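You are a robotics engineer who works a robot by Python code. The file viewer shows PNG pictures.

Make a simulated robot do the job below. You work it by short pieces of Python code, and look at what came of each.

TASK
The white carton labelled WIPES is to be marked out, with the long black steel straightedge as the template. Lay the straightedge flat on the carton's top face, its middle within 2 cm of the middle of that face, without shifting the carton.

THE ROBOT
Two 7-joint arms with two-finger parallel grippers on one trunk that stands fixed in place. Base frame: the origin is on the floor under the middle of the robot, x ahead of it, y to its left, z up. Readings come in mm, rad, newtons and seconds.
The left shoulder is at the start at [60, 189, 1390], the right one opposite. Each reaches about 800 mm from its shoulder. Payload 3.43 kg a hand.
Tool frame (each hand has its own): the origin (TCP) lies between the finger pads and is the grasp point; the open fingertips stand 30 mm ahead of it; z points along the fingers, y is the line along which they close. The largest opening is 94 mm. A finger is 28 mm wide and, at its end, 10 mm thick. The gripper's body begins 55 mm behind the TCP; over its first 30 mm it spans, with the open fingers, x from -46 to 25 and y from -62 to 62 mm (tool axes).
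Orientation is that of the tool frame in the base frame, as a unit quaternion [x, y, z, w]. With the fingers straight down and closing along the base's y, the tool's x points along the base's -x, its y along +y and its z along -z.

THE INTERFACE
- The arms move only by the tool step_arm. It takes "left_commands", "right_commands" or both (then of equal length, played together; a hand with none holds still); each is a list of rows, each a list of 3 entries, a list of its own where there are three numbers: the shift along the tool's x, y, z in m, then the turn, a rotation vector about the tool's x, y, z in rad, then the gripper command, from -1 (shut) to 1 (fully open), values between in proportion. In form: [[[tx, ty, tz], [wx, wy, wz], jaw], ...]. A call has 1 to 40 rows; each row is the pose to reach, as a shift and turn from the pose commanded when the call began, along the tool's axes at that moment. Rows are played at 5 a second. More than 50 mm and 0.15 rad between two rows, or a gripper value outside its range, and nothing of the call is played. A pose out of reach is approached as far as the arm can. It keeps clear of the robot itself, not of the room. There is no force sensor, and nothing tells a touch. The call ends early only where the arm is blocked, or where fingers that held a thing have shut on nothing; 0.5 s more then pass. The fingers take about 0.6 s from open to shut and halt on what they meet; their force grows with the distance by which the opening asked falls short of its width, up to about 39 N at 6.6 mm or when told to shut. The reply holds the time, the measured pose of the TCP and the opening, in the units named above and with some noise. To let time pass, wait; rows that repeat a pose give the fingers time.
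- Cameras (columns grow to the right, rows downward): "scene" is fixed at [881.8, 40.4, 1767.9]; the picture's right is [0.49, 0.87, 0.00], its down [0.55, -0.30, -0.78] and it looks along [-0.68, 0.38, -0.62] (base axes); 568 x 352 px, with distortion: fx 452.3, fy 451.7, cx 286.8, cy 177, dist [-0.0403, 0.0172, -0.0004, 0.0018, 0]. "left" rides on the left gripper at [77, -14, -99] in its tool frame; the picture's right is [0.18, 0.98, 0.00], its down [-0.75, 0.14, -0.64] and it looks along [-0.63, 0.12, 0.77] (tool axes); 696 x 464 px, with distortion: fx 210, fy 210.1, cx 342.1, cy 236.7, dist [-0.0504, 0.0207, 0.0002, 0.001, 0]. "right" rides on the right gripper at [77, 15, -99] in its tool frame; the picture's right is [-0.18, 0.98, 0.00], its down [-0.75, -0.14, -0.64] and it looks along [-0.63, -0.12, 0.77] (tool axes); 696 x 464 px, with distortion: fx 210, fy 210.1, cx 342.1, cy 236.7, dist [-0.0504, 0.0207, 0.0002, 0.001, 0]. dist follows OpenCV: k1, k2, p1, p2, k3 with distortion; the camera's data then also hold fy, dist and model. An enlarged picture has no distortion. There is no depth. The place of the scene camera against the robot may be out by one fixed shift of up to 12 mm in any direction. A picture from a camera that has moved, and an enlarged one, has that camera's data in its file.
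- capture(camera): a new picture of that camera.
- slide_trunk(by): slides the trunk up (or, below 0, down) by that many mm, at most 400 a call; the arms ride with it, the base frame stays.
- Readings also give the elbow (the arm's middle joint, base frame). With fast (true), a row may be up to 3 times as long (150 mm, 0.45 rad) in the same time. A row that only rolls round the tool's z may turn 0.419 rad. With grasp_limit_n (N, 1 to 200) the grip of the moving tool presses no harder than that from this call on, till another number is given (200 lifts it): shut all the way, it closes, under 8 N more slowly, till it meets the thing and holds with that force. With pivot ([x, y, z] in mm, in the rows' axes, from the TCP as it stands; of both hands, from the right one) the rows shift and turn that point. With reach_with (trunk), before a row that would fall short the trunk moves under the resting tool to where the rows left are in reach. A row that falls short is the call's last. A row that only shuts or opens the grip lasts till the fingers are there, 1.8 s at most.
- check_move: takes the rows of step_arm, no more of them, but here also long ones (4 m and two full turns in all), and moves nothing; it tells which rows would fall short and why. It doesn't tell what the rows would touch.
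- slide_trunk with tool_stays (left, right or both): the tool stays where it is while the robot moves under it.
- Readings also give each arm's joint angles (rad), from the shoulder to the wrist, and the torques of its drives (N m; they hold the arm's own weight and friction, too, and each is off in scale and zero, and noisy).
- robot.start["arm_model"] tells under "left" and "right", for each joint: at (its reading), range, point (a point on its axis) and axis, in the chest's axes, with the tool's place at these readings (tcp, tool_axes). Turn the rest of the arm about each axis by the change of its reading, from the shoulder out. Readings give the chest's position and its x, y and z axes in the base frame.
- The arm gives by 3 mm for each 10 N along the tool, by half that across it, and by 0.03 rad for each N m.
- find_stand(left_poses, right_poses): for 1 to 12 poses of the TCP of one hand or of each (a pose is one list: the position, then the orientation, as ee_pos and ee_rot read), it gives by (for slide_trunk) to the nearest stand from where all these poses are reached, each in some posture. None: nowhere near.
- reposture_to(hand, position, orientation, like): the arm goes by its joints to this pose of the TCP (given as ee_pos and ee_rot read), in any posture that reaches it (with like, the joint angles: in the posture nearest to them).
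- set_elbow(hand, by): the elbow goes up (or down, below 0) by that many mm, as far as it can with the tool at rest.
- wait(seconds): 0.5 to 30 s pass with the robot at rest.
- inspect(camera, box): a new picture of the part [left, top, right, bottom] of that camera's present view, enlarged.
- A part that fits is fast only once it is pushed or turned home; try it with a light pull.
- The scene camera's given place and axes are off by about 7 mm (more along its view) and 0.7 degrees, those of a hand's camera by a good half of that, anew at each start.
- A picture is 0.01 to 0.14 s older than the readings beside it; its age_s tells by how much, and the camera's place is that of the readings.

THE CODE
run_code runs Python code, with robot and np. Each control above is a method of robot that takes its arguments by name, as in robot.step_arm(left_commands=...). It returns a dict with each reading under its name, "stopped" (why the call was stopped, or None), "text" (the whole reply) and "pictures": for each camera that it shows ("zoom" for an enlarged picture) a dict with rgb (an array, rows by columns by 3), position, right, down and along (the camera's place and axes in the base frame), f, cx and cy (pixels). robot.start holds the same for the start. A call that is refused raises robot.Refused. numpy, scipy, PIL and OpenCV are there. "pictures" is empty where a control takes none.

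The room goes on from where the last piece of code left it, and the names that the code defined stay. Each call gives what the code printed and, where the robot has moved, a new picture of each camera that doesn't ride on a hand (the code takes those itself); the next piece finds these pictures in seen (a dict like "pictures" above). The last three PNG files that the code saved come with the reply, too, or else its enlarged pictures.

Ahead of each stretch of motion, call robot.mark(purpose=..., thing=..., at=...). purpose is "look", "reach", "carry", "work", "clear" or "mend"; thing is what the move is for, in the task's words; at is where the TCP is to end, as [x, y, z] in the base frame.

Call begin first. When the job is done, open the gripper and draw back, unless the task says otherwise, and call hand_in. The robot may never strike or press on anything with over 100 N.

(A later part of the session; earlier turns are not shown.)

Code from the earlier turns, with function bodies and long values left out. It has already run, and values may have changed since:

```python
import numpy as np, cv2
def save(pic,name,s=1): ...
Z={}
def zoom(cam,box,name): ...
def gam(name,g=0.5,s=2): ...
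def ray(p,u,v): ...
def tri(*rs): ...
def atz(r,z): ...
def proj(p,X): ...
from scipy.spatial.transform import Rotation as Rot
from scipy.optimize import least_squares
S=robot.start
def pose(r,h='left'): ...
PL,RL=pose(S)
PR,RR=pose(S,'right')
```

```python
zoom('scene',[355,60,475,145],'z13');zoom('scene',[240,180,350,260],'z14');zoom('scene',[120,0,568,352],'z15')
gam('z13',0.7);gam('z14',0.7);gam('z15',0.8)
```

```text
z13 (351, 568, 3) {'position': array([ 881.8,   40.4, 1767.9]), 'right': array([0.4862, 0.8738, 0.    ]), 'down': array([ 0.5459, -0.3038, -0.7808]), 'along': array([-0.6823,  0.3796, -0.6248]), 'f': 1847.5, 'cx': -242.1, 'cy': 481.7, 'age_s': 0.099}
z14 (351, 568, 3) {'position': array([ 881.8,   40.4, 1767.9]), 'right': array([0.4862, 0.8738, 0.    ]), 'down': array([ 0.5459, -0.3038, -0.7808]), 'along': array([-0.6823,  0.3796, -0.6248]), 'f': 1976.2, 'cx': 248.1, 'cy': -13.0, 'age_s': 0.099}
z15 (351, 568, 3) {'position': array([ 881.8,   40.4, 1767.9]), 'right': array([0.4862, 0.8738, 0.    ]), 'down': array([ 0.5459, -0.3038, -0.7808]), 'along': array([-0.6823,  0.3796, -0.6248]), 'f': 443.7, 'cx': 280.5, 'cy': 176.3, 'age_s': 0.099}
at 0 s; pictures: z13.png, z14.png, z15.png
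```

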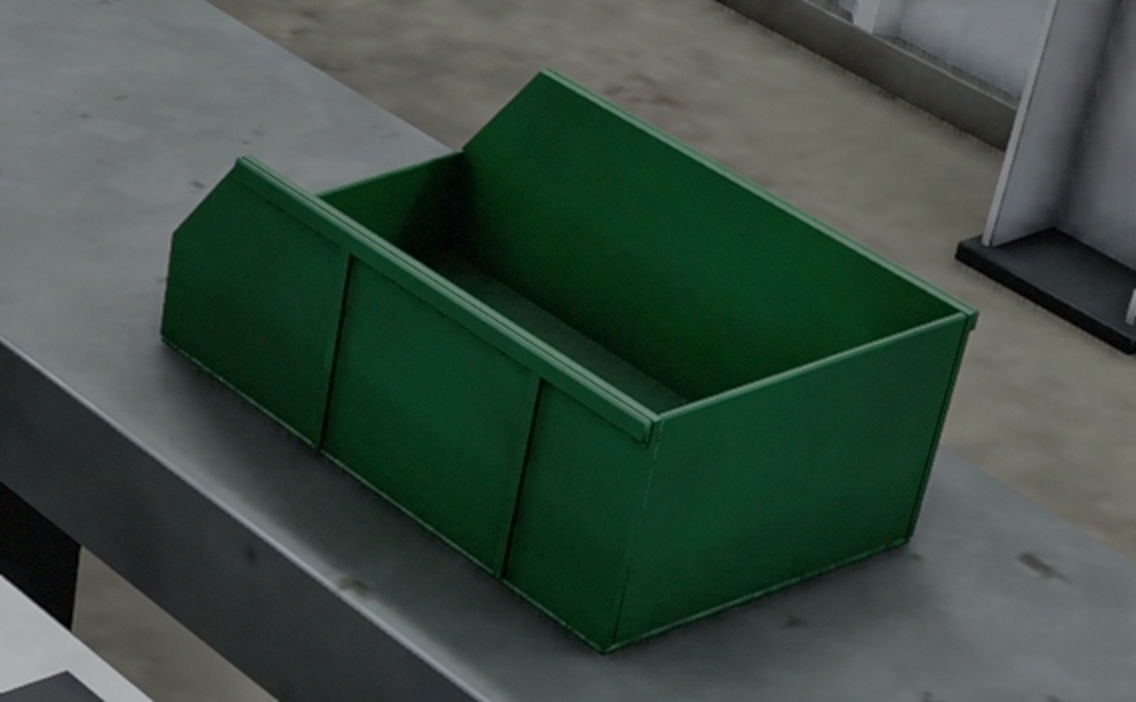

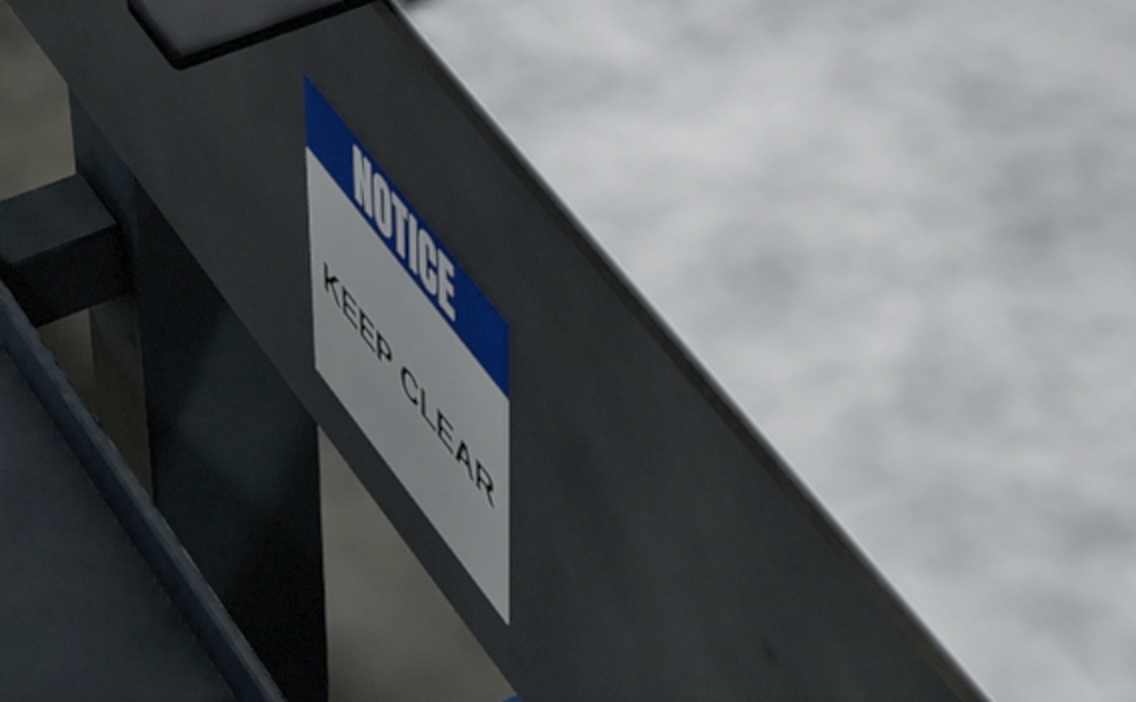

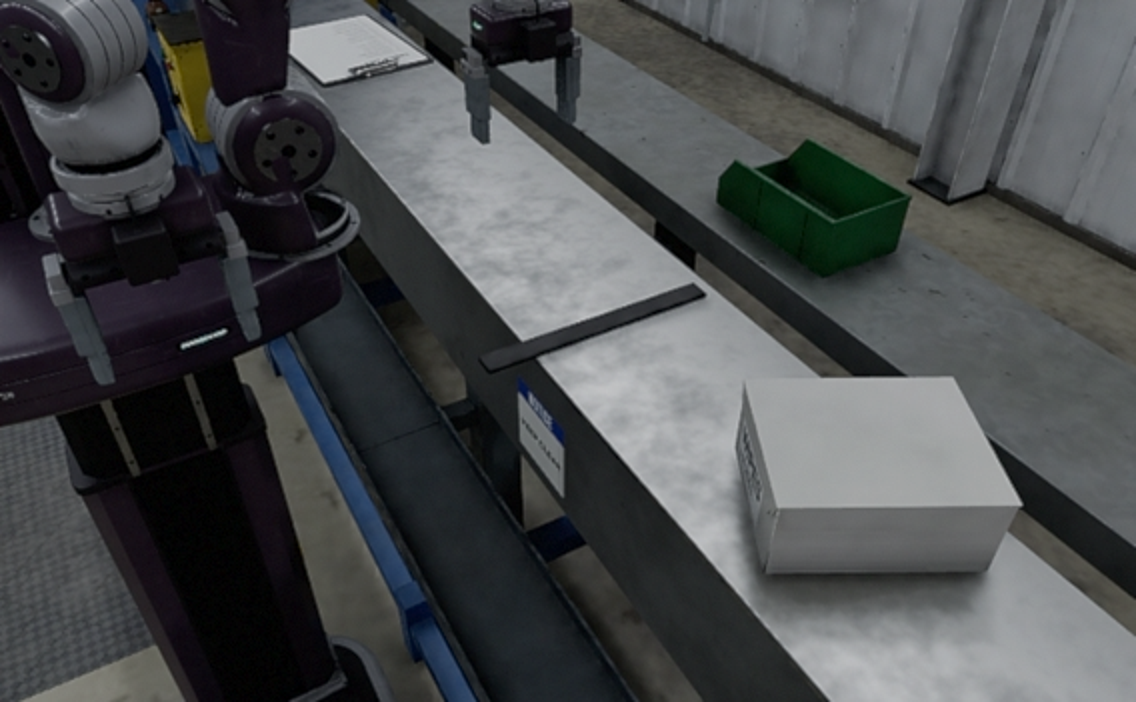

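```python
CAM={'z1':'s','z2':'s','z4':'s','z5':'s','z7':'s','z8':'s','z13':'s','z14':'s','z15':'s','z3':'l','z9':'l','z11':'l','z6':'r','z10':'r','z12':'r'}
PAR={};PRI={}
def par(n,v,s=None):
    PAR[n]=np.atleast_1d(np.array(v,float)); 
    if s is not None: PRI[n]=(PAR[n].copy(),np.array(s,float))
par('s',[0]*6,[9,9,10,.009,.009,.009]);par('l',[0]*6,[3,3,4,.005,.005,.005]);par('r',[0]*6,[3,3,4,.005,.005,.005])
par('bench',[1115,400,650,0],[50,50,50,.05]) # z,ynear,yfar,yaw
par('rul',[160,495,np.pi/2,300,30,6],[50,50,.2,30,10,4])
par('box',[519,557,1.07,203,160,88],[50,50,.2,30,30,30])
par('tip',[13,47,30],[1.5,.5,.5])
def cam(n,P):
    p=Z[n];e=P[CAM[n]];A=np.array([p['right'],p['down'],p['along']]).T
    B=A@Rot.from_rotvec(e[3:]).as_matrix()
    q=dict(p);q.update(position=p['position']+A@e[:3],right=B[:,0],down=B[:,1],along=B[:,2]);return q
def bx(k,a,b,c,z0=None):
    def f(P):
        x,y,t,l,w,h=P[k][:6];u=np.array([np.cos(t),np.sin(t),0]);v=np.array([-np.sin(t),np.cos(t),0])
        return np.array([x,y,P['bench'][0]+c*h+(0 if z0 is None else z0(P))])+a*l/2*u+b*w/2*v
    return f
def edge(i,x): return lambda P:np.array([x,P['bench'][i]+P['bench'][3]*(x-160),P['bench'][0]])
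def tip(Pp,R_,a,b,w=None): return lambda P:Pp+R_.apply(P['tip']*[a,b,1]+[0,0 if w is None else b*(w-94)/2,0])
OB=[]
def pt(n,uv,f,s=1.,k=2): OB.append(('p',n,np.array(uv)/k,f,None,s))
def ln(n,uv,f,g,s=1.,k=2): OB.append(('l',n,np.array(uv)/k,f,g,s))
def free(name,obs,s=1.5):
    par(name,tri(*[ray(Z[n],uv[0]/2,uv[1]/2) for n,uv in obs])[0])
    for n,uv in obs: pt(n,uv,lambda P:P[name],s*max(1,Z[n]['f']/1200))
# carton
for uv,c in [((93.5,42),(-1,1,1)),((139,216),(-1,-1,1)),((472,212.5),(1,-1,1)),((378.5,38.5),(1,1,1))]: pt('z2',uv,bx('box',*c),1.5,1)
for uv,c in [((82,135),(-1,1,0)),((121,305),(-1,-1,0)),((425,302),(1,-1,0))]: pt('z2',uv,bx('box',*c),3,1)
for uv,c in [((1220,236),(-1,1,1)),((542,695),(-1,-1,1)),((955,820),(1,-1,1))]: pt('z6',uv,bx('box',*c),2)
for uv,c in [((818,123),(-1,1,0)),((348,522),(-1,-1,0))]: pt('z6',uv,bx('box',*c),3)
# ruler (b=+1 is -x side)
pt('z4',(180,372),bx('rul',-1,1,1),3);pt('z4',(266,516),bx('rul',-1,-1,0),3)
pt('z5',(712,252),bx('rul',1,1,1),2);pt('z5',(818,340),bx('rul',1,-1,1),2);pt('z5',(815,374),bx('rul',1,-1,0),3)
for uv in [(428,281),(527,296),(950,363)]: ln('z9',uv,bx('rul',-1,-1,1),bx('rul',1,-1,1),.7)
for uv in [(440,216),(533,231)]: ln('z9',uv,bx('rul',-1,1,0),bx('rul',1,1,0),.7)
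pt('z9',(1038,317),bx('rul',1,1,0),1.5)
# bench edges
for n,uv,s in [('z11',(365,0),1),('z11',(322,560),1),('z11',(299,840),1),('z15',(345,135),1),('z15',(828,700),1),('z14',(995,700),3),('z4',(310,0),4),('z12',(1025,0),2),('z12',(628,860),2)]: ln(n,uv,edge(1,0),edge(1,300),s)
for n,uv,s in [('z11',(1097,0),1),('z11',(746,630),1),('z11',(608,880),1),('z5',(500,0),2),('z5',(1136,526),2),('z15',(1136,635),1),('z15',(495,110),1),('z7',(750,702),2),('z12',(1392,382),1),('z12',(897,912),1)]: ln(n,uv,edge(2,0),edge(2,300),s)
# fingertips
pt('z7',(405,609),tip(PL,RL,-1,-1),2);pt('z7',(801,512),tip(PL,RL,-1,1),2);pt('z7',(741,468),tip(PL,RL,1,1),2)
pt('z8',(431,647),tip(PR,RR,-1,-1),2);pt('z8',(879,510),tip(PR,RR,-1,1),2)
pt('z9',(423,214),tip(PL,RL,1,-1),1.5);pt('z9',(981,311),tip(PL,RL,1,1),1.5);pt('z9',(925,433),tip(PL,RL,-1,1),1.5)
pt('z10',(362,299),tip(PR,RR,1,-1),1.5);pt('z10',(419,415),tip(PR,RR,-1,-1),1.5);pt('z10',(915,200),tip(PR,RR,1,1),2)
# screws (symmetric about the tool's y)
par('scr',[17,45,25,-62])
def scr(Pp,R_,i,b): return lambda P:Pp+R_.apply([P['scr'][0],b*P['scr'][i],P['scr'][3]])
for uv,c in [((224,649),(1,-1)),((490,679),(2,-1)),((1067,744),(2,1)),((1282,768),(1,1))]: pt('z9',uv,scr(PL,RL,*c),2)
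for uv,c in [((92,772),(1,-1)),((295,751),(2,-1)),((845,692),(2,1)),((1098,665),(1,1))]: pt('z10',uv,scr(PR,RR,*c),2)
free('b1',[('z13',(605,653)),('z11',(954,668))]);free('b2',[('z13',(657,417)),('z11',(1045,745))]);free('b3',[('z13',(972,313)),('z11',(1239,778))])
free('b4',[('z13',(352,585)),('z11',(968,561))]);free('b5',[('z13',(161,339)),('z11',(1293,254))]);free('b6',[('z13',(1038,566)),('z11',(990,790))])
free('n1',[('z14',(509,625)),('z12',(677,87))]);free('n2',[('z14',(509,400)),('z12',(797,61))])
def solve(verbose=True):
    keys=list(PAR);idx=np.cumsum([0]+[len(PAR[k]) for k in keys])
    un=lambda x:{k:x[idx[i]:idx[i+1]] for i,k in enumerate(keys)}
    def res(x,det=False):
        P=un(x);C={n:cam(n,P) for n in set(o[1] for o in OB)};r=[]
        for t,n,uv,f,g,s in OB:
            if t=='p': r.append((proj(C[n],f(P))-uv)/s)
            else:
                c=C[n];nn=np.cross(f(P)-c['position'],g(P)-c['position']);l=np.array([nn@c['right'],nn@c['down'],nn@c['along']])
                r.append(np.array([(l@[uv[0]-c['cx'],uv[1]-c['cy'],c['f']])/np.hypot(l[0],l[1])/s]))
        if det: return r
        for k,(m,s) in PRI.items(): r.append((P[k]-m)/s)
        return np.concatenate(r)
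    o=least_squares(res,np.concatenate([PAR[k] for k in keys]),loss='soft_l1',f_scale=2,x_scale='jac')
    PAR.update(un(o.x));sd=un(np.sqrt(np.diag(np.linalg.pinv(o.jac.T@o.jac,1e-18))))
    np.set_printoptions(suppress=True,precision=3,linewidth=150)
    for k in keys:
        if k in PRI or k=='scr': print(k,PAR[k],'+-',sd[k])
    print('cost',o.cost,len(o.fun))
    for ob,r in zip(OB,res(o.x,True)):
        if np.abs(r).max()>2: print(ob[0],ob[1],ob[2]*2,r)
solve()
```

```text
s [ 0.308  6.127 15.626 -0.01   0.002  0.004] +- [3.038 2.33  2.193 0.002 0.003 0.002]
l [-5.253  1.494 -0.451  0.007 -0.011  0.002] +- [0.499 0.605 1.073 0.004 0.003 0.002]
r [ 4.117 -3.075 -0.704  0.003  0.002  0.004] +- [0.401 0.566 1.089 0.003 0.002 0.002]
bench [1109.173  401.907  659.107    0.004] +- [1.153 0.805 1.49  0.003]
rul [168.064 490.623   1.574 297.483  27.985   7.27 ] +- [0.907 1.053 0.003 1.148 0.667 0.912]
box [520.131 558.56    1.069 199.947 159.193  88.67 ] +- [1.186 2.121 0.004 1.23  0.909 1.002]
tip [13.675 48.008 29.957] +- [0.28  0.32  0.492]
scr [ 23.612  40.135  21.996 -63.989] +- [0.974 0.787 0.452 0.945]
cost 57.82947055829595 167
p z13 [1038.  566.] [-1.234  3.626]
p z11 [990. 790.] [ 5.729 12.067]
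at 0 s; pictures: none, as the robot has not moved
```

```python
OB[:]=[o for o in OB if not((o[1]=='z13' and o[2][0]==519) or (o[1]=='z11' and o[2][0]==495))];PAR.pop('b6')
solve()
def down(yaw,tilt=0): # yaw: direction of tool -x ; tilt: fingers lean toward that direction
    return Rot.from_euler('z',yaw)*Rot.from_euler('y',-tilt)*Rot.from_quat([0,1,0,0])
def rows(P0,R0,poses):
    return [[(R0.inv().apply(np.array(p)-P0)/1000).tolist(),(R0.inv()*r).as_rotvec().tolist(),float(j)] for p,r,j in poses]
zb=PAR['bench'][0];zt=zb+PAR['box'][5]
G=np.array([*PAR['rul'][:2],zb+31.5]);T=np.array([*PAR['box'][:2],zt+31.5])
ps=[(G+[0,0,60],down(PAR['rul'][2]),.3),(G,down(PAR['rul'][2]),.3),(G+[0,0,130],down(PAR['rul'][2]),.3),(T+[0,0,40],down(PAR['box'][2]),.3),(T,down(PAR['box'][2]),.3),(T+[0,0,80],down(PAR['box'][2]),.3)]
print(robot.check_move(left_commands=rows(PL,RL,ps))['text'])
print(robot.find_stand(left_poses=[list(p)+list(r.as_quat()) for p,r,j in ps])['text'])
```

```text
s [-0.181  5.852 15.88  -0.01   0.002  0.004] +- [3.031 2.331 2.184 0.002 0.003 0.002]
l [-5.076  1.65  -0.119  0.009 -0.012  0.002] +- [0.497 0.61  1.065 0.004 0.003 0.002]
r [ 3.955 -2.971 -0.392  0.004  0.003  0.003] +- [0.398 0.568 1.081 0.003 0.002 0.002]
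bench [1109.147  401.856  659.042    0.004] +- [1.146 0.804 1.482 0.003]
rul [167.783 490.702   1.574 297.47   27.971   7.206] +- [0.917 1.052 0.003 1.146 0.666 0.907]
box [519.801 558.705   1.069 200.056 159.157  88.624] +- [1.182 2.114 0.004 1.23  0.909 0.999]
tip [13.636 47.932 29.954] +- [0.278 0.315 0.492]
scr [ 23.774  39.816  21.819 -64.039] +- [0.974 0.783 0.45  0.942]
cost 23.410623645287842 163
left hand would fall short: row 4, 5, 6 (row 4: joint 6 at its end (1 is at the shoulder); short by 125.0 mm and 0.175 rad; no clear posture reaches the last pose from here; it does with the tool turned by [0.454, -0.244, 0.0] rad about the base axes; with reach_with the robot looks for a place from which the rows are in reach)
by: None
at 0 s; pictures: scene
```

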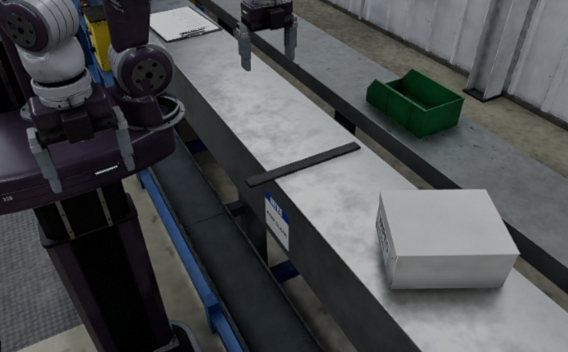

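```python
AM=S['arm_model']['left'];q_at=np.array(AM['at']);rng=np.array(AM['range']);pts=np.array(AM['point']);axs=np.array(AM['axis'])
CP=np.array(S['chest position']);CA=np.array(S['chest axes']).T
def fk(q,dz=0,allp=False):
    Rm=np.eye(3);t=np.zeros(3);out=[]
    for i in range(7):
        out.append(CA@(Rm@pts[i]+t)+CP+[0,0,dz])
        Ri=Rot.from_rotvec(axs[i]/np.linalg.norm(axs[i])*(q[i]-q_at[i])).as_matrix()
        t=t+Rm@(pts[i]-Ri@pts[i]);Rm=Rm@Ri
    p=CA@(Rm@np.array(AM['tcp'])+t)+CP+[0,0,dz];R_=Rot.from_matrix(CA@Rm@np.array(AM['tool_axes']).T)
    return (p,R_,np.array(out)) if allp else (p,R_)
def ik(p,R_,q0,dz=0,m=0.03):
    def f(q):
        a,b=fk(q,dz);return np.r_[a-p,500*(R_.inv()*b).as_rotvec(),0.3*(q-q0)]
    o=least_squares(f,np.clip(q0,rng[:,0]+m+1e-3,rng[:,1]-m-1e-3),bounds=(rng[:,0]+m,rng[:,1]-m))
    return o.x,np.linalg.norm(o.fun[:6])
def grip_pose(c,z,yaw,tilt,clr=1.,h=7.):
    # lowest fingertip corner clr above z; centroid of the contact patch at c
    R_=down(yaw,tilt);d=h-clr
    a=min(d/np.tan(tilt),27*np.cos(tilt));off=(a-d*np.tan(tilt))/3
    u=np.array([np.cos(yaw),np.sin(yaw),0])
    corner=np.array([c[0],c[1],z+clr])-off*u
    return corner-R_.apply([13.6,0,30]),R_
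print(fk(np.array(S['left_joint angles']))[0])
for yaw in (1.069,0.68):
  for td in (8,12,15,18,22,26,30):
    p,R_=grip_pose(PAR['box'][:2],zt,yaw,np.radians(td))
    out=[]
    for dz in (0,25):
      for up in (0,30,60):
        q,e=ik(p+[0,0,up],R_,np.array([.68,.9,0,1.1,0,.9,.4]),dz);out.append(round(e,1))
    q,e=ik(p,R_,np.array([.68,.9,0,1.1,0,.9,.4]))
    print(yaw,td,out,q)
```

```text
[  65.796  450.162 1360.602]
1.069 8 [np.float64(18.3), np.float64(28.9), np.float64(40.9), np.float64(10.6), np.float64(19.9), np.float64(30.8)] [ 0.661  1.14  -0.215  1.137 -0.068  0.93   0.445]
1.069 12 [np.float64(0.0), np.float64(8.2), np.float64(20.1), np.float64(0.0), np.float64(0.0), np.float64(10.1)] [ 0.648  1.045 -0.006  0.989 -0.107  0.924  0.477]
1.069 15 [np.float64(0.0), np.float64(0.0), np.float64(5.4), np.float64(0.0), np.float64(0.0), np.float64(0.0)] [ 0.64   0.995  0.025  1.056 -0.146  0.832  0.515]
1.069 18 [np.float64(0.0), np.float64(0.0), np.float64(0.0), np.float64(0.0), np.float64(0.0), np.float64(0.0)] [ 0.632  0.949  0.056  1.115 -0.194  0.745  0.562]
1.069 22 [np.float64(0.0), np.float64(0.0), np.float64(0.0), np.float64(0.0), np.float64(0.0), np.float64(0.0)] [ 0.62   0.89   0.103  1.183 -0.278  0.635  0.646]
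1.069 26 [np.float64(0.0), np.float64(0.0), np.float64(0.0), np.float64(0.0), np.float64(0.0), np.float64(0.0)] [ 0.608  0.83   0.167  1.232 -0.393  0.535  0.763]
1.069 30 [np.float64(0.0), np.float64(0.0), np.float64(0.0), np.float64(0.0), np.float64(0.0), np.float64(0.0)] [ 0.595  0.753  0.282  1.236 -0.546  0.455  0.918]
0.68 8 [np.float64(14.8), np.float64(25.4), np.float64(37.3), np.float64(7.2), np.float64(16.4), np.float64(27.3)] [ 0.678  1.143 -0.215  1.126 -0.     0.93   0.002]
0.68 12 [np.float64(0.0), np.float64(2.6), np.float64(14.4), np.float64(0.0), np.float64(0.0), np.float64(4.5)] [ 0.678  1.026  0.004  1.015 -0.     0.887  0.002]
0.68 15 [np.float64(0.0), np.float64(0.0), np.float64(0.0), np.float64(0.0), np.float64(0.0), np.float64(0.0)] [ 0.678  0.973  0.035  1.087 -0.001  0.785  0.002]
0.68 18 [np.float64(0.0), np.float64(0.0), np.float64(0.0), np.float64(0.0), np.float64(0.0), np.float64(0.0)] [ 0.678  0.925  0.066  1.151 -0.001  0.686  0.002]
0.68 22 [np.float64(0.0), np.float64(0.0), np.float64(0.0), np.float64(0.0), np.float64(0.0), np.float64(0.0)] [ 0.678  0.867  0.106  1.229 -0.001  0.556  0.003]
0.68 26 [np.float64(0.0), np.float64(0.0), np.float64(0.0), np.float64(0.0), np.float64(0.0), np.float64(0.0)] [ 0.678  0.815  0.146  1.3   -0.002  0.428  0.004]
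0.68 30 [np.float64(0.0), np.float64(0.0), np.float64(0.0), np.float64(0.0), np.float64(0.0), np.float64(0.0)] [ 0.678  0.769  0.185  1.363 -0.003  0.301  0.005]
at 0 s; pictures: none, as the robot has not moved
```

```python
for td in (14,16,18,20):
    t=np.radians(td)
    G,RG=grip_pose(PAR['rul'][:2],zb,PAR['rul'][2],t);T,RT=grip_pose(PAR['box'][:2],zt,PAR['box'][2],t)
    ps=[(G+RG.apply([0,0,-60]),RG,.3),(G,RG,.3),(G+[0,0,125],RG,.3),((G+T)/2*[1,1,0]+[0,0,T[2]+40],down(1.3,t),.3),(T+[0,0,35],RT,.3),(T,RT,.3),(T+RT.apply([0,0,-40]),RT,.3),(T+[-70,-70,110],RT,.3)]
    print(td,G,T,robot.check_move(left_commands=rows(PL,RL,ps))['text'])
    print(ik(G,RG,np.array(S['left_joint angles'])*[1,1,1,1,1,1,0]))
```

```text
14 [ 167.788  489.117 1142.546] [ 519.04   557.315 1231.17 ] every row is in reach
(array([ 1.166,  0.599,  0.176,  2.318,  0.502, -0.201, -0.097]), np.float64(0.0008215863043961536))
16 [ 167.788  489.105 1142.734] [ 519.033  557.304 1231.358] every row is in reach
(array([ 1.156,  0.566,  0.237,  2.306,  0.469, -0.25 , -0.053]), np.float64(0.0006859185683320794))
18 [ 167.788  488.86  1142.881] [ 518.916  557.09  1231.506] every row is in reach
(array([ 1.145,  0.54 ,  0.288,  2.3  ,  0.448, -0.301, -0.02 ]), np.float64(0.0006705322877855529))
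20 [ 167.79   488.454 1142.989] [ 518.721  556.734 1231.614] every row is in reach
(array([ 1.133,  0.518,  0.332,  2.297,  0.434, -0.354,  0.007]), np.float64(0.0006990483678189809))
at 0 s; pictures: scene
```

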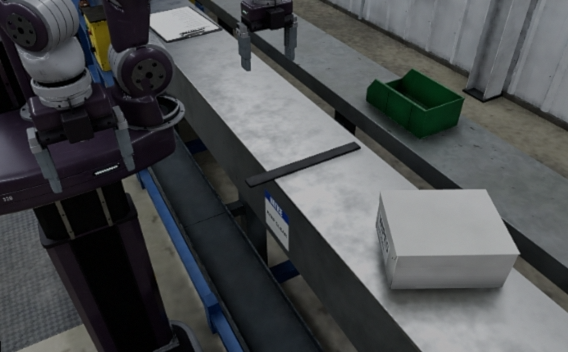

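```python
from scipy.spatial.transform import Slerp
TILT=np.radians(15)
CMD=[PL.copy(),RL,1.0]
def ease(n,a=0.25):
    t=(np.arange(n)+.5)/n;v=np.minimum(1,np.minimum(t,1-t)/a);return np.cumsum(v)/v.sum()
def bez(c,s):
    c=[np.array(x,float) for x in c]
    while len(c)>1: c=[a+(b-a)*s for a,b in zip(c,c[1:])]
    return c[0]
def path(ctrl,R1,j1,n):
    sl=Slerp([0,1],Rot.concatenate([CMD[1],R1]))
    return [(bez([CMD[0]]+ctrl,s),sl(min(s,1)),CMD[2]+(j1-CMD[2])*min(s,1)) for s in ease(n)]
def go(ps,**kw):
    r=robot.step_arm(left_commands=rows(CMD[0],CMD[1],ps),**kw)
    CMD[:]=[np.array(ps[-1][0],float),ps[-1][1],ps[-1][2]]
    p,R_=pose(r);print(r['text']);print('stopped',r['stopped'],'err',p-CMD[0],(R_*CMD[1].inv()).as_rotvec());return r
G,RG=grip_pose(PAR['rul'][:2],zb,PAR['rul'][2],TILT)
PG=G+RG.apply([0,0,-45])
robot.mark(purpose='reach',thing='long black steel straightedge',at=G.round(1).tolist())
r1=go(path([PG+RG.apply([0,0,-90]),PG],RG,0.2,16))
c=robot.capture(camera='left');Z['l1']=c['pictures']['left'];gam('l1',0.8)
zoom('left',[200,0,500,300],'a1');gam('a1',0.7)
zoom('scene',[235,90,375,200],'a2');gam('a2',0.7)
```

```text
time_s: 4.3
left_ee_pos: [167.3, 476.7, 1187.8]
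left_ee_rot: [0.702, -0.7, -0.093, -0.093]
left_grip_width: 58.0
left_joint angles: [1.136, -0.094, 0.942, 1.927, -0.73, 0.169, 1.148]
left_joint torques: [-0.26, -10.41, -7.06, -3.37, 0.03, -0.15, -0.05]
left_elbow: [114.3, 303.7, 1626.3]
right_ee_pos: [282.2, 47.2, 1362.9]
right_ee_rot: [0.0, 1.0, -0.001, 0.0]
right_grip_width: 94.2
right_joint angles: [-0.813, 0.173, -0.035, 2.059, 0.0, 0.944, 0.813]
right_joint torques: [-0.13, -6.02, -8.5, -3.76, 0.0, 0.05, 0.06]
right_elbow: [116.3, -127.7, 1699.5]
left joints allow a turn about the tool's z of: [5.76, -2.094]
trunk travel left (down, up): [-962.0, 28.0]
chest position: [0.6, 1.1, 1389.3]
chest axes: [[1.0, 0.0, -0.0003], [0.0, 1.0, -0.0011], [0.0003, 0.0011, 1.0]]
stopped None err [-0.521 -0.799  1.688] [ 0.002 -0.    -0.   ]
a1 (460, 696, 3) {'position': array([ 184.1,  376.7, 1264.2]), 'right': array([-0.982, -0.184, -0.048]), 'down': array([-0.145,  0.559,  0.816]), 'along': array([-0.123,  0.808, -0.576]), 'f': 312.5, 'cx': 336.2, 'cy': 363.3, 'age_s': 0.049}
a2 (351, 568, 3) {'position': array([ 881.8,   40.4, 1767.9]), 'right': array([0.486, 0.874, 0.   ]), 'down': array([ 0.546, -0.304, -0.781]), 'along': array([-0.682,  0.38 , -0.625]), 'f': 1438.3, 'cx': 226.1, 'cy': 277.6, 'age_s': 0.107}
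at 4 s; pictures: scene, l1.png, a1.png, a2.png
```

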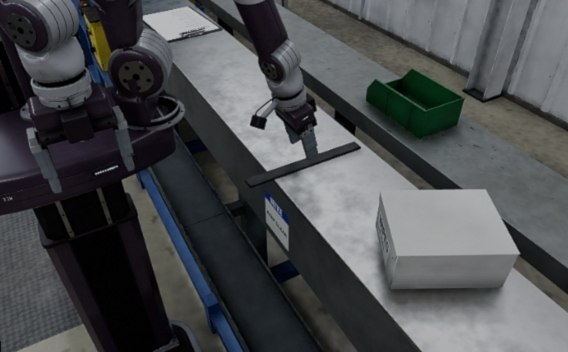

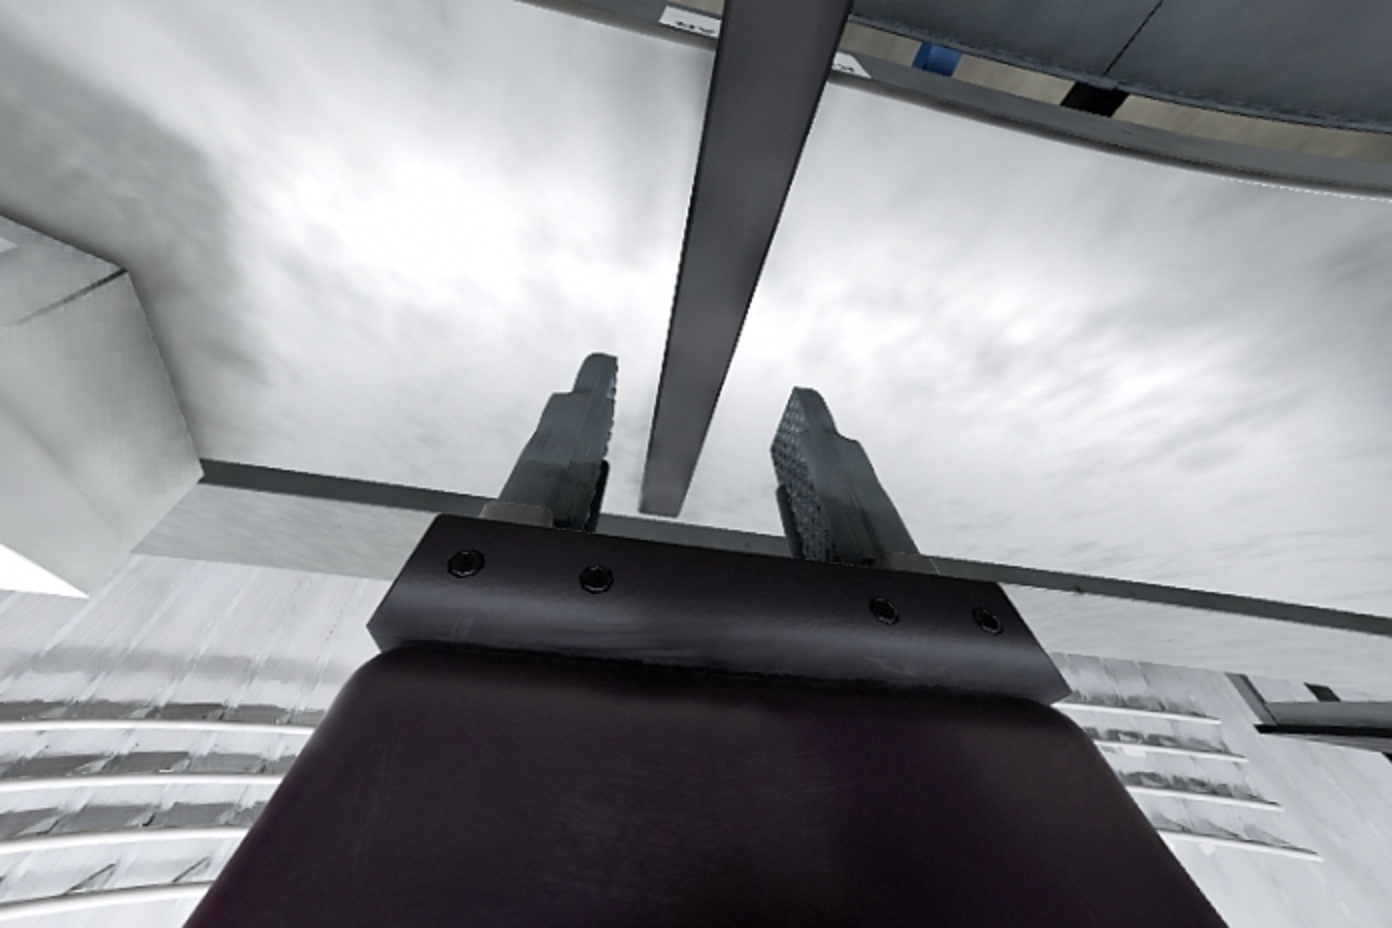

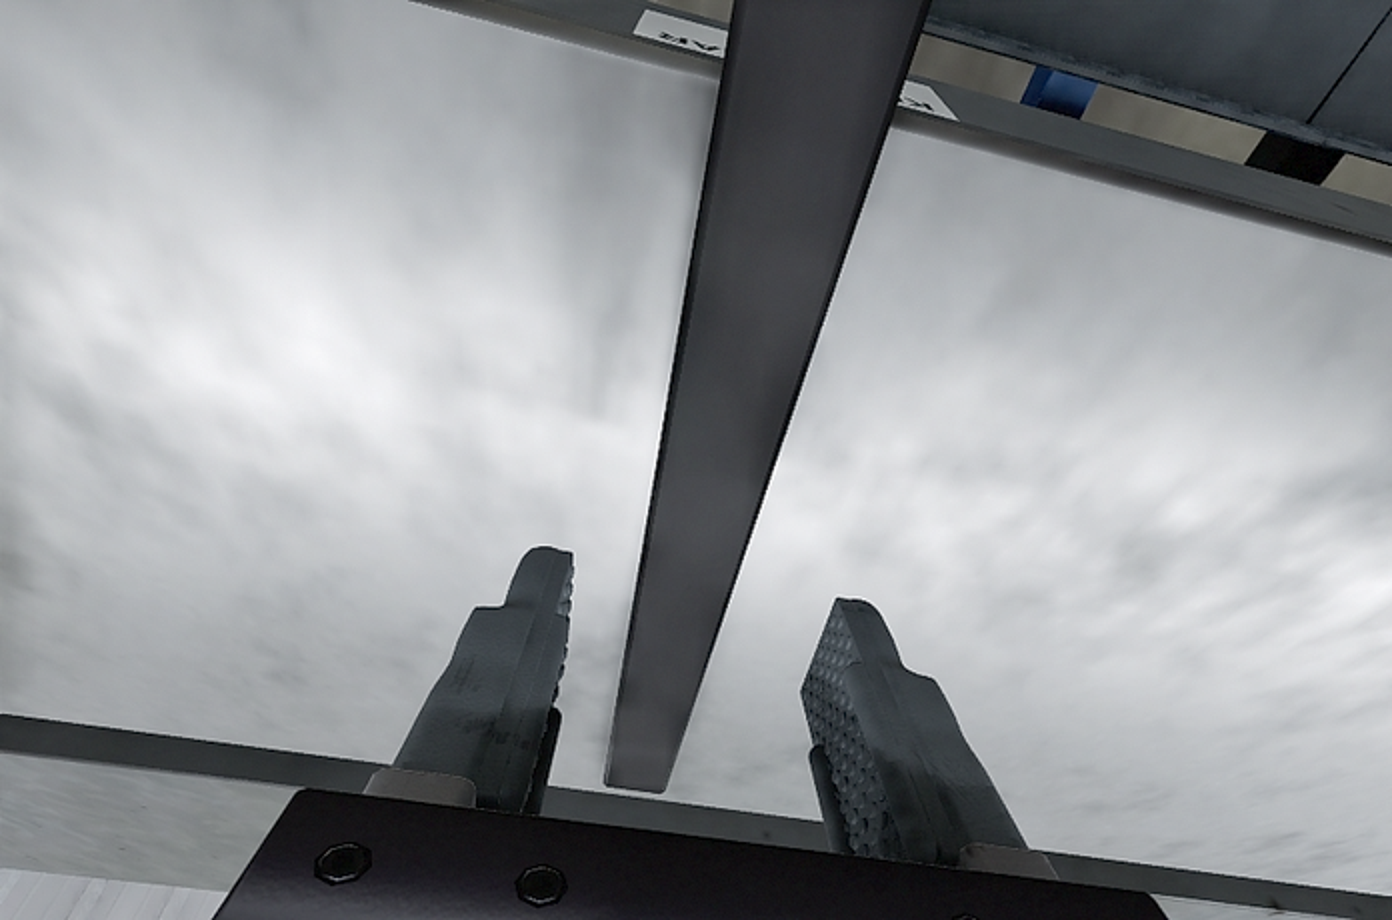

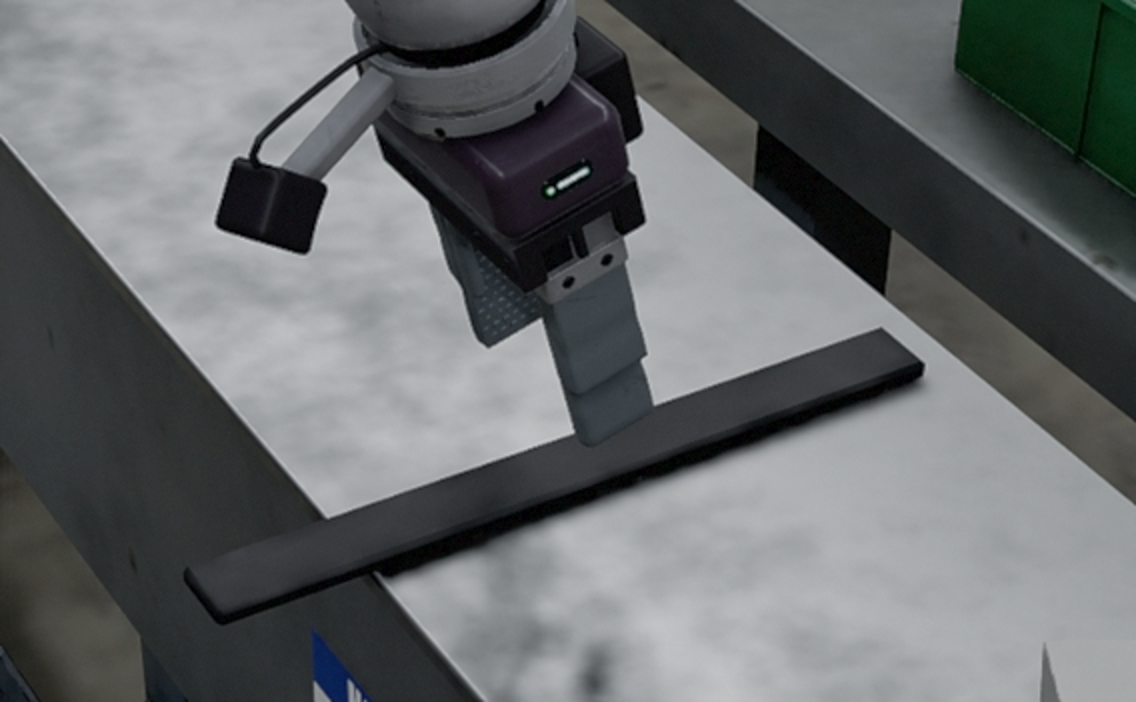

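```python
CAM.update(a1='l',a2='s',l1='l',a3='l',a4='s',a5='l')
zoom('left',[0,90,140,320],'a3');gam('a3',1.3)
zoom('scene',[275,125,345,175],'a4');gam('a4',0.6)
zoom('left',[280,205,400,280],'a5');gam('a5',0.8)
print(c.keys())
P1,R1=pose(r1)
for n in ('a1','a5','a4'):
    C=cam(n,PAR);print(n,[(q,(2*proj(C,bx('rul',*q)(PAR))).round()) for q in [(1,1,1),(1,-1,1),(-.6,1,1),(-.6,-1,1)]])
    print([(q,(2*proj(C,tip(P1,R1,*q,58)(PAR))).round()) for q in [(1,1),(1,-1),(-1,1),(-1,-1)]])
C=cam('a3',PAR);print([(q,(2*proj(C,bx('box',*q)(PAR))).round()) for q in [(1,1,1),(1,1,0),(-1,1,0),(-1,1,1)]])
print(2*proj(cam('a1',PAR),PAR['n1']))
```

```text
a3 (460, 696, 3) {'position': array([ 184.1,  376.7, 1264.2]), 'right': array([-0.982, -0.184, -0.048]), 'down': array([-0.145,  0.559,  0.816]), 'along': array([-0.123,  0.808, -0.576]), 'f': 406.7, 'cx': 799.4, 'cy': 293.1, 'age_s': 0.049}
a4 (351, 568, 3) {'position': array([ 881.8,   40.4, 1767.9]), 'right': array([0.486, 0.874, 0.   ]), 'down': array([ 0.546, -0.304, -0.781]), 'along': array([-0.682,  0.38 , -0.625]), 'f': 3167.2, 'cx': 121.6, 'cy': 364.7, 'age_s': 0.107}
a5 (460, 696, 3) {'position': array([ 184.1,  376.7, 1264.2]), 'right': array([-0.982, -0.184, -0.048]), 'down': array([-0.145,  0.559,  0.816]), 'along': array([-0.123,  0.808, -0.576]), 'f': 1210.5, 'cx': 360.7, 'cy': 196.2, 'age_s': 0.049}
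dict_keys(['stopped', 'text', 'taken', 'pictures'])
a1 [((1, 1, 1), array([667., 792.])), ((1, -1, 1), array([610., 785.])), ((-0.6, 1, 1), array([891., 137.])), ((-0.6, -1, 1), array([735.,  97.]))]
[((1, 1), array([847., 599.])), ((1, -1), array([589., 554.])), ((-1, 1), array([809., 692.])), ((-1, -1), array([578., 656.]))]
a5 [((1, 1, 1), array([702., 647.])), ((1, -1, 1), array([478., 618.])), ((-0.6, 1, 1), array([ 1566., -1892.])), ((-0.6, -1, 1), array([  964., -2048.]))]
[((1, 1), array([1396., -104.])), ((1, -1), array([ 397., -276.])), ((-1, 1), array([1252.,  258.])), ((-1, -1), array([357., 120.]))]
a4 [((1, 1, 1), array([1188.,  225.])), ((1, -1, 1), array([1284.,  306.])), ((-0.6, 1, 1), array([ -9., 641.])), ((-0.6, -1, 1), array([ 73., 736.]))]
[((1, 1), array([316., 269.])), ((1, -1), array([506., 459.])), ((-1, 1), array([455., 188.])), ((-1, -1), array([649., 374.]))]
[((1, 1, 1), array([457., 824.])), ((1, 1, 0), array([664., 591.])), ((-1, 1, 0), array([546., 193.])), ((-1, 1, 1), array([ 67., 507.]))]
[656.697  22.267]
at 4 s; pictures: a3.png, a4.png, a5.png
```

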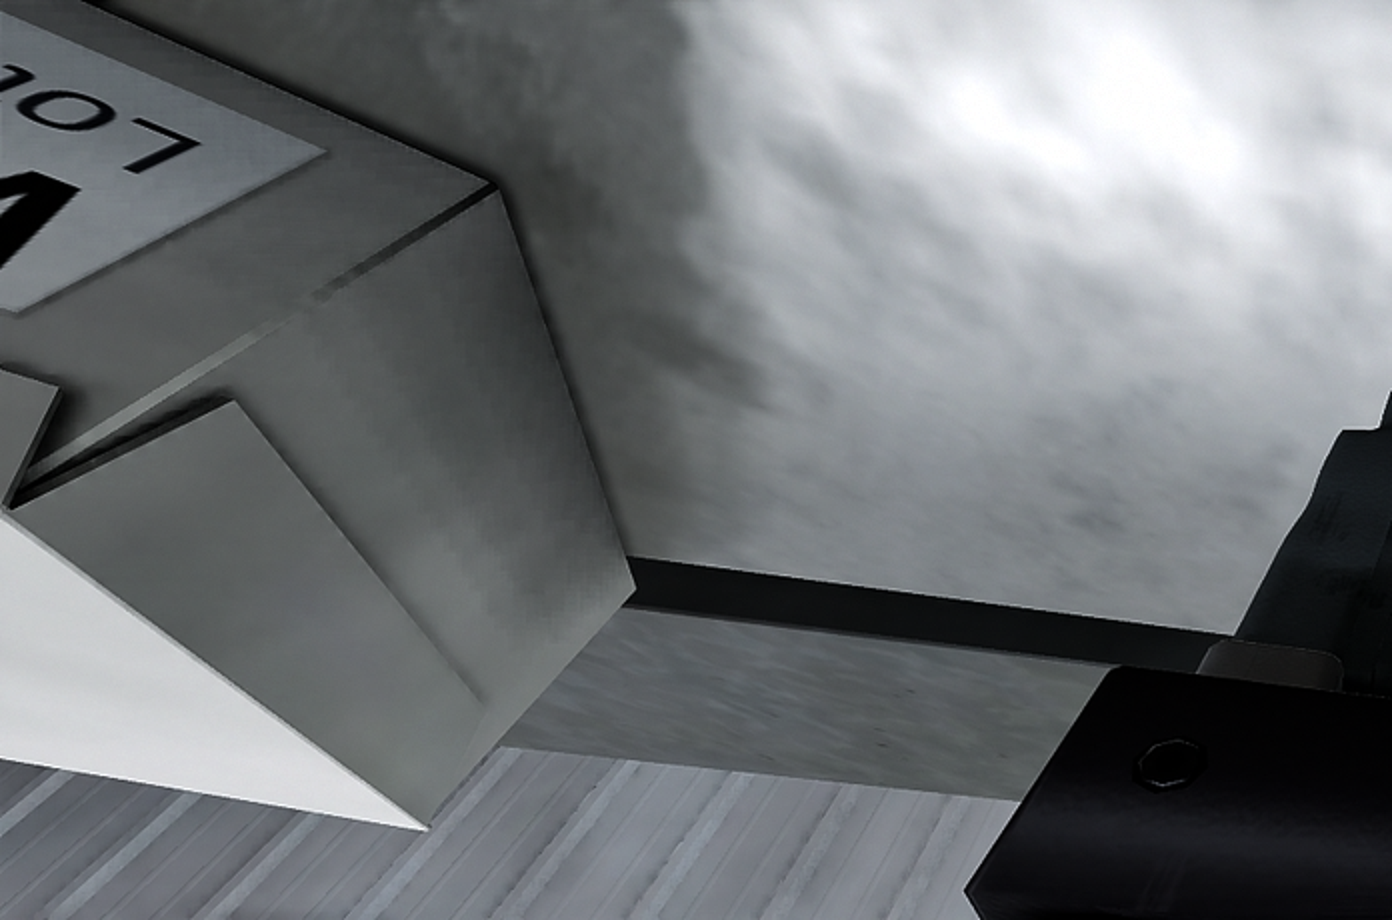

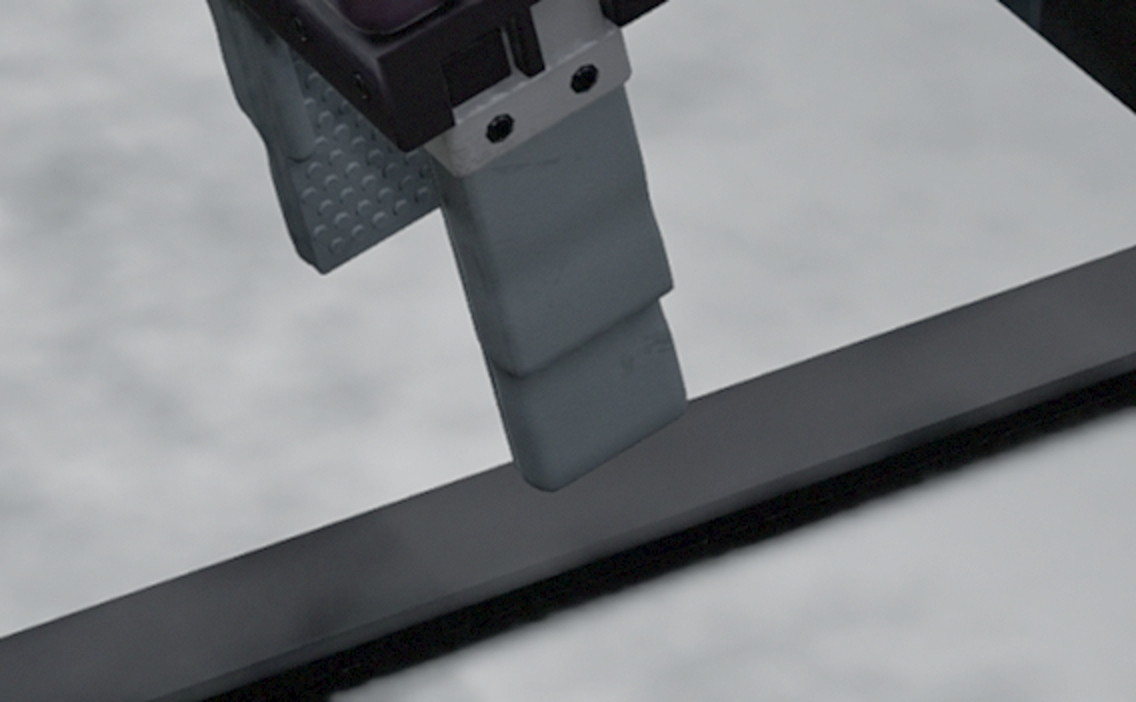

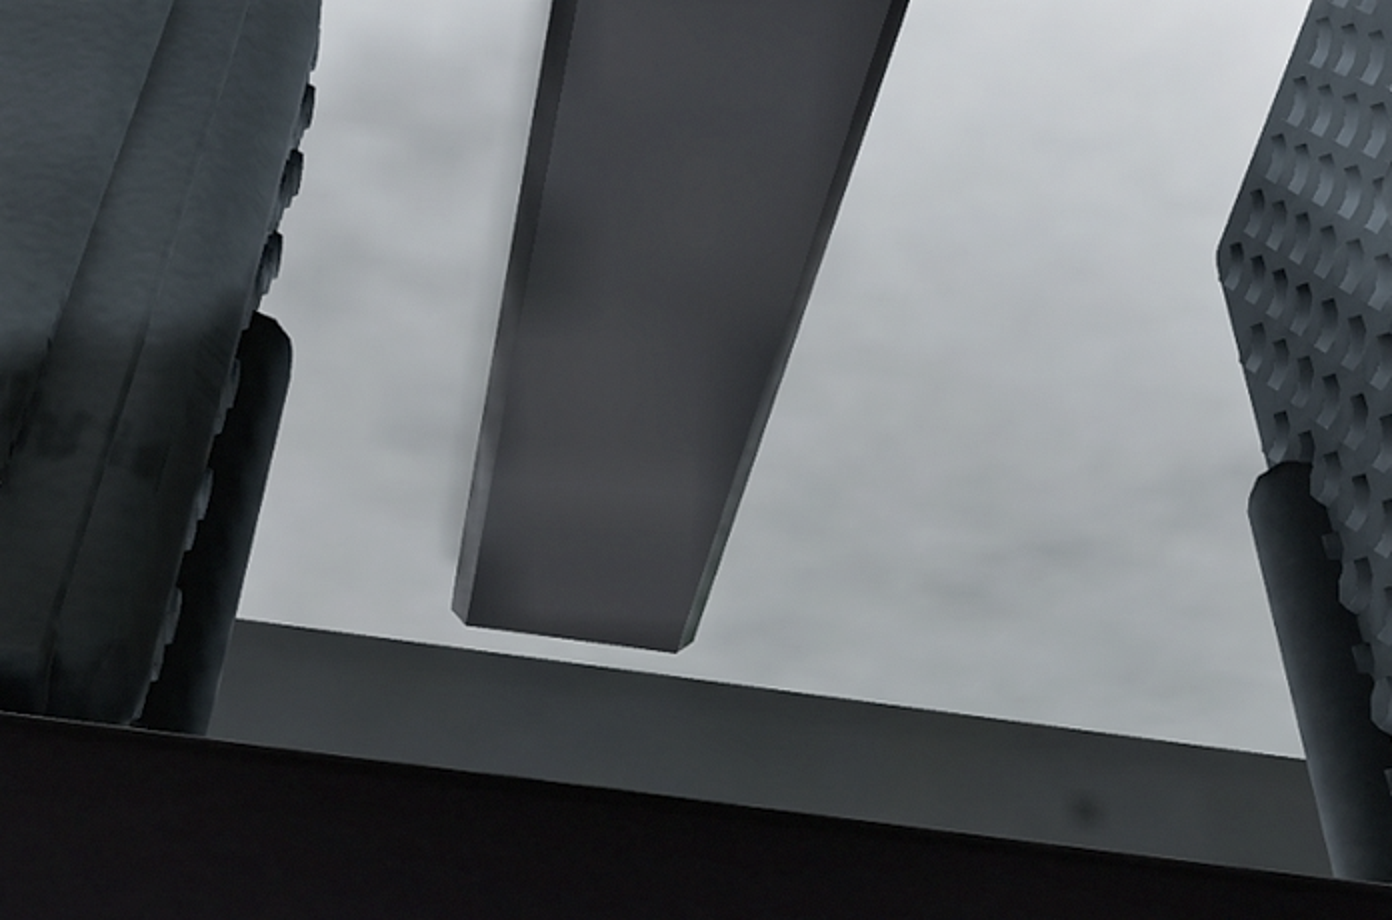

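```python
def mount(p,Pp,R_): return R_.inv().apply(p['position']-Pp),R_.inv().apply(np.array([p['right'],p['down'],p['along']]))
print(mount(Z['z9'],PL,RL),mount(Z['a1'],P1,R1),mount(Z['z10'],PR,RR),sep='\n')
for i in range(3):
    p=robot.capture(camera='left')['pictures']['left'];print(p['position'],p['right'],p['along'])
print(fk(np.array(r1['left_joint angles']))[0],(fk(np.array(r1['left_joint angles']))[1]*R1.inv()).as_rotvec())
print(fk(np.array(S['left_joint angles']))[0],(fk(np.array(S['left_joint angles']))[1]*RL.inv()).as_rotvec())
```

```text
(array([ 76.4  , -13.298, -98.774]), array([[ 0.185,  0.983, -0.   ],
       [-0.753,  0.142, -0.642],
       [-0.631,  0.119,  0.766]]))
(array([ 76.667, -16.548, -99.838]), array([[ 0.187,  0.982, -0.001],
       [-0.753,  0.143, -0.642],
       [-0.63 ,  0.121,  0.767]]))
(array([  78.1,   14.4, -100.5]), array([[-0.184,  0.983,  0.002],
       [-0.754, -0.14 , -0.642],
       [-0.631, -0.12 ,  0.767]]))
[ 184.1  376.7 1264.2] [-0.982 -0.184 -0.048] [-0.123  0.808 -0.576]
[ 184.1  376.7 1264.2] [-0.982 -0.184 -0.048] [-0.123  0.808 -0.576]
[ 184.1  376.7 1264.2] [-0.982 -0.184 -0.048] [-0.123  0.808 -0.576]
[ 167.998  474.557 1188.853] [0.001 0.001 0.001]
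[  65.796  450.162 1360.602] [ 0.002  0.    -0.   ]
at 4 s; pictures: none, as the robot has not moved
```

```python
w=robot.wait(seconds=0.5);print(w['time_s'],w['left_ee_pos'],w['left_ee_rot'],w['left_joint angles'],w['left_grip_width'],w['chest position'])
p=robot.capture(camera='left')['pictures']['left'];print(p['position'],p['right'],p['along'],mount(p,*pose(w))[0])
```

```text
4.9 [168.5, 476.9, 1188.1] [0.702, -0.7, -0.093, -0.093] [1.138, -0.093, 0.941, 1.925, -0.728, 0.169, 1.147] 58.0 [0.7, 1.4, 1389.3]
[ 184.6  377.7 1264.5] [-0.982 -0.185 -0.049] [-0.123  0.808 -0.577] [ 75.892 -15.85  -99.629]
at 5 s; pictures: scene
```

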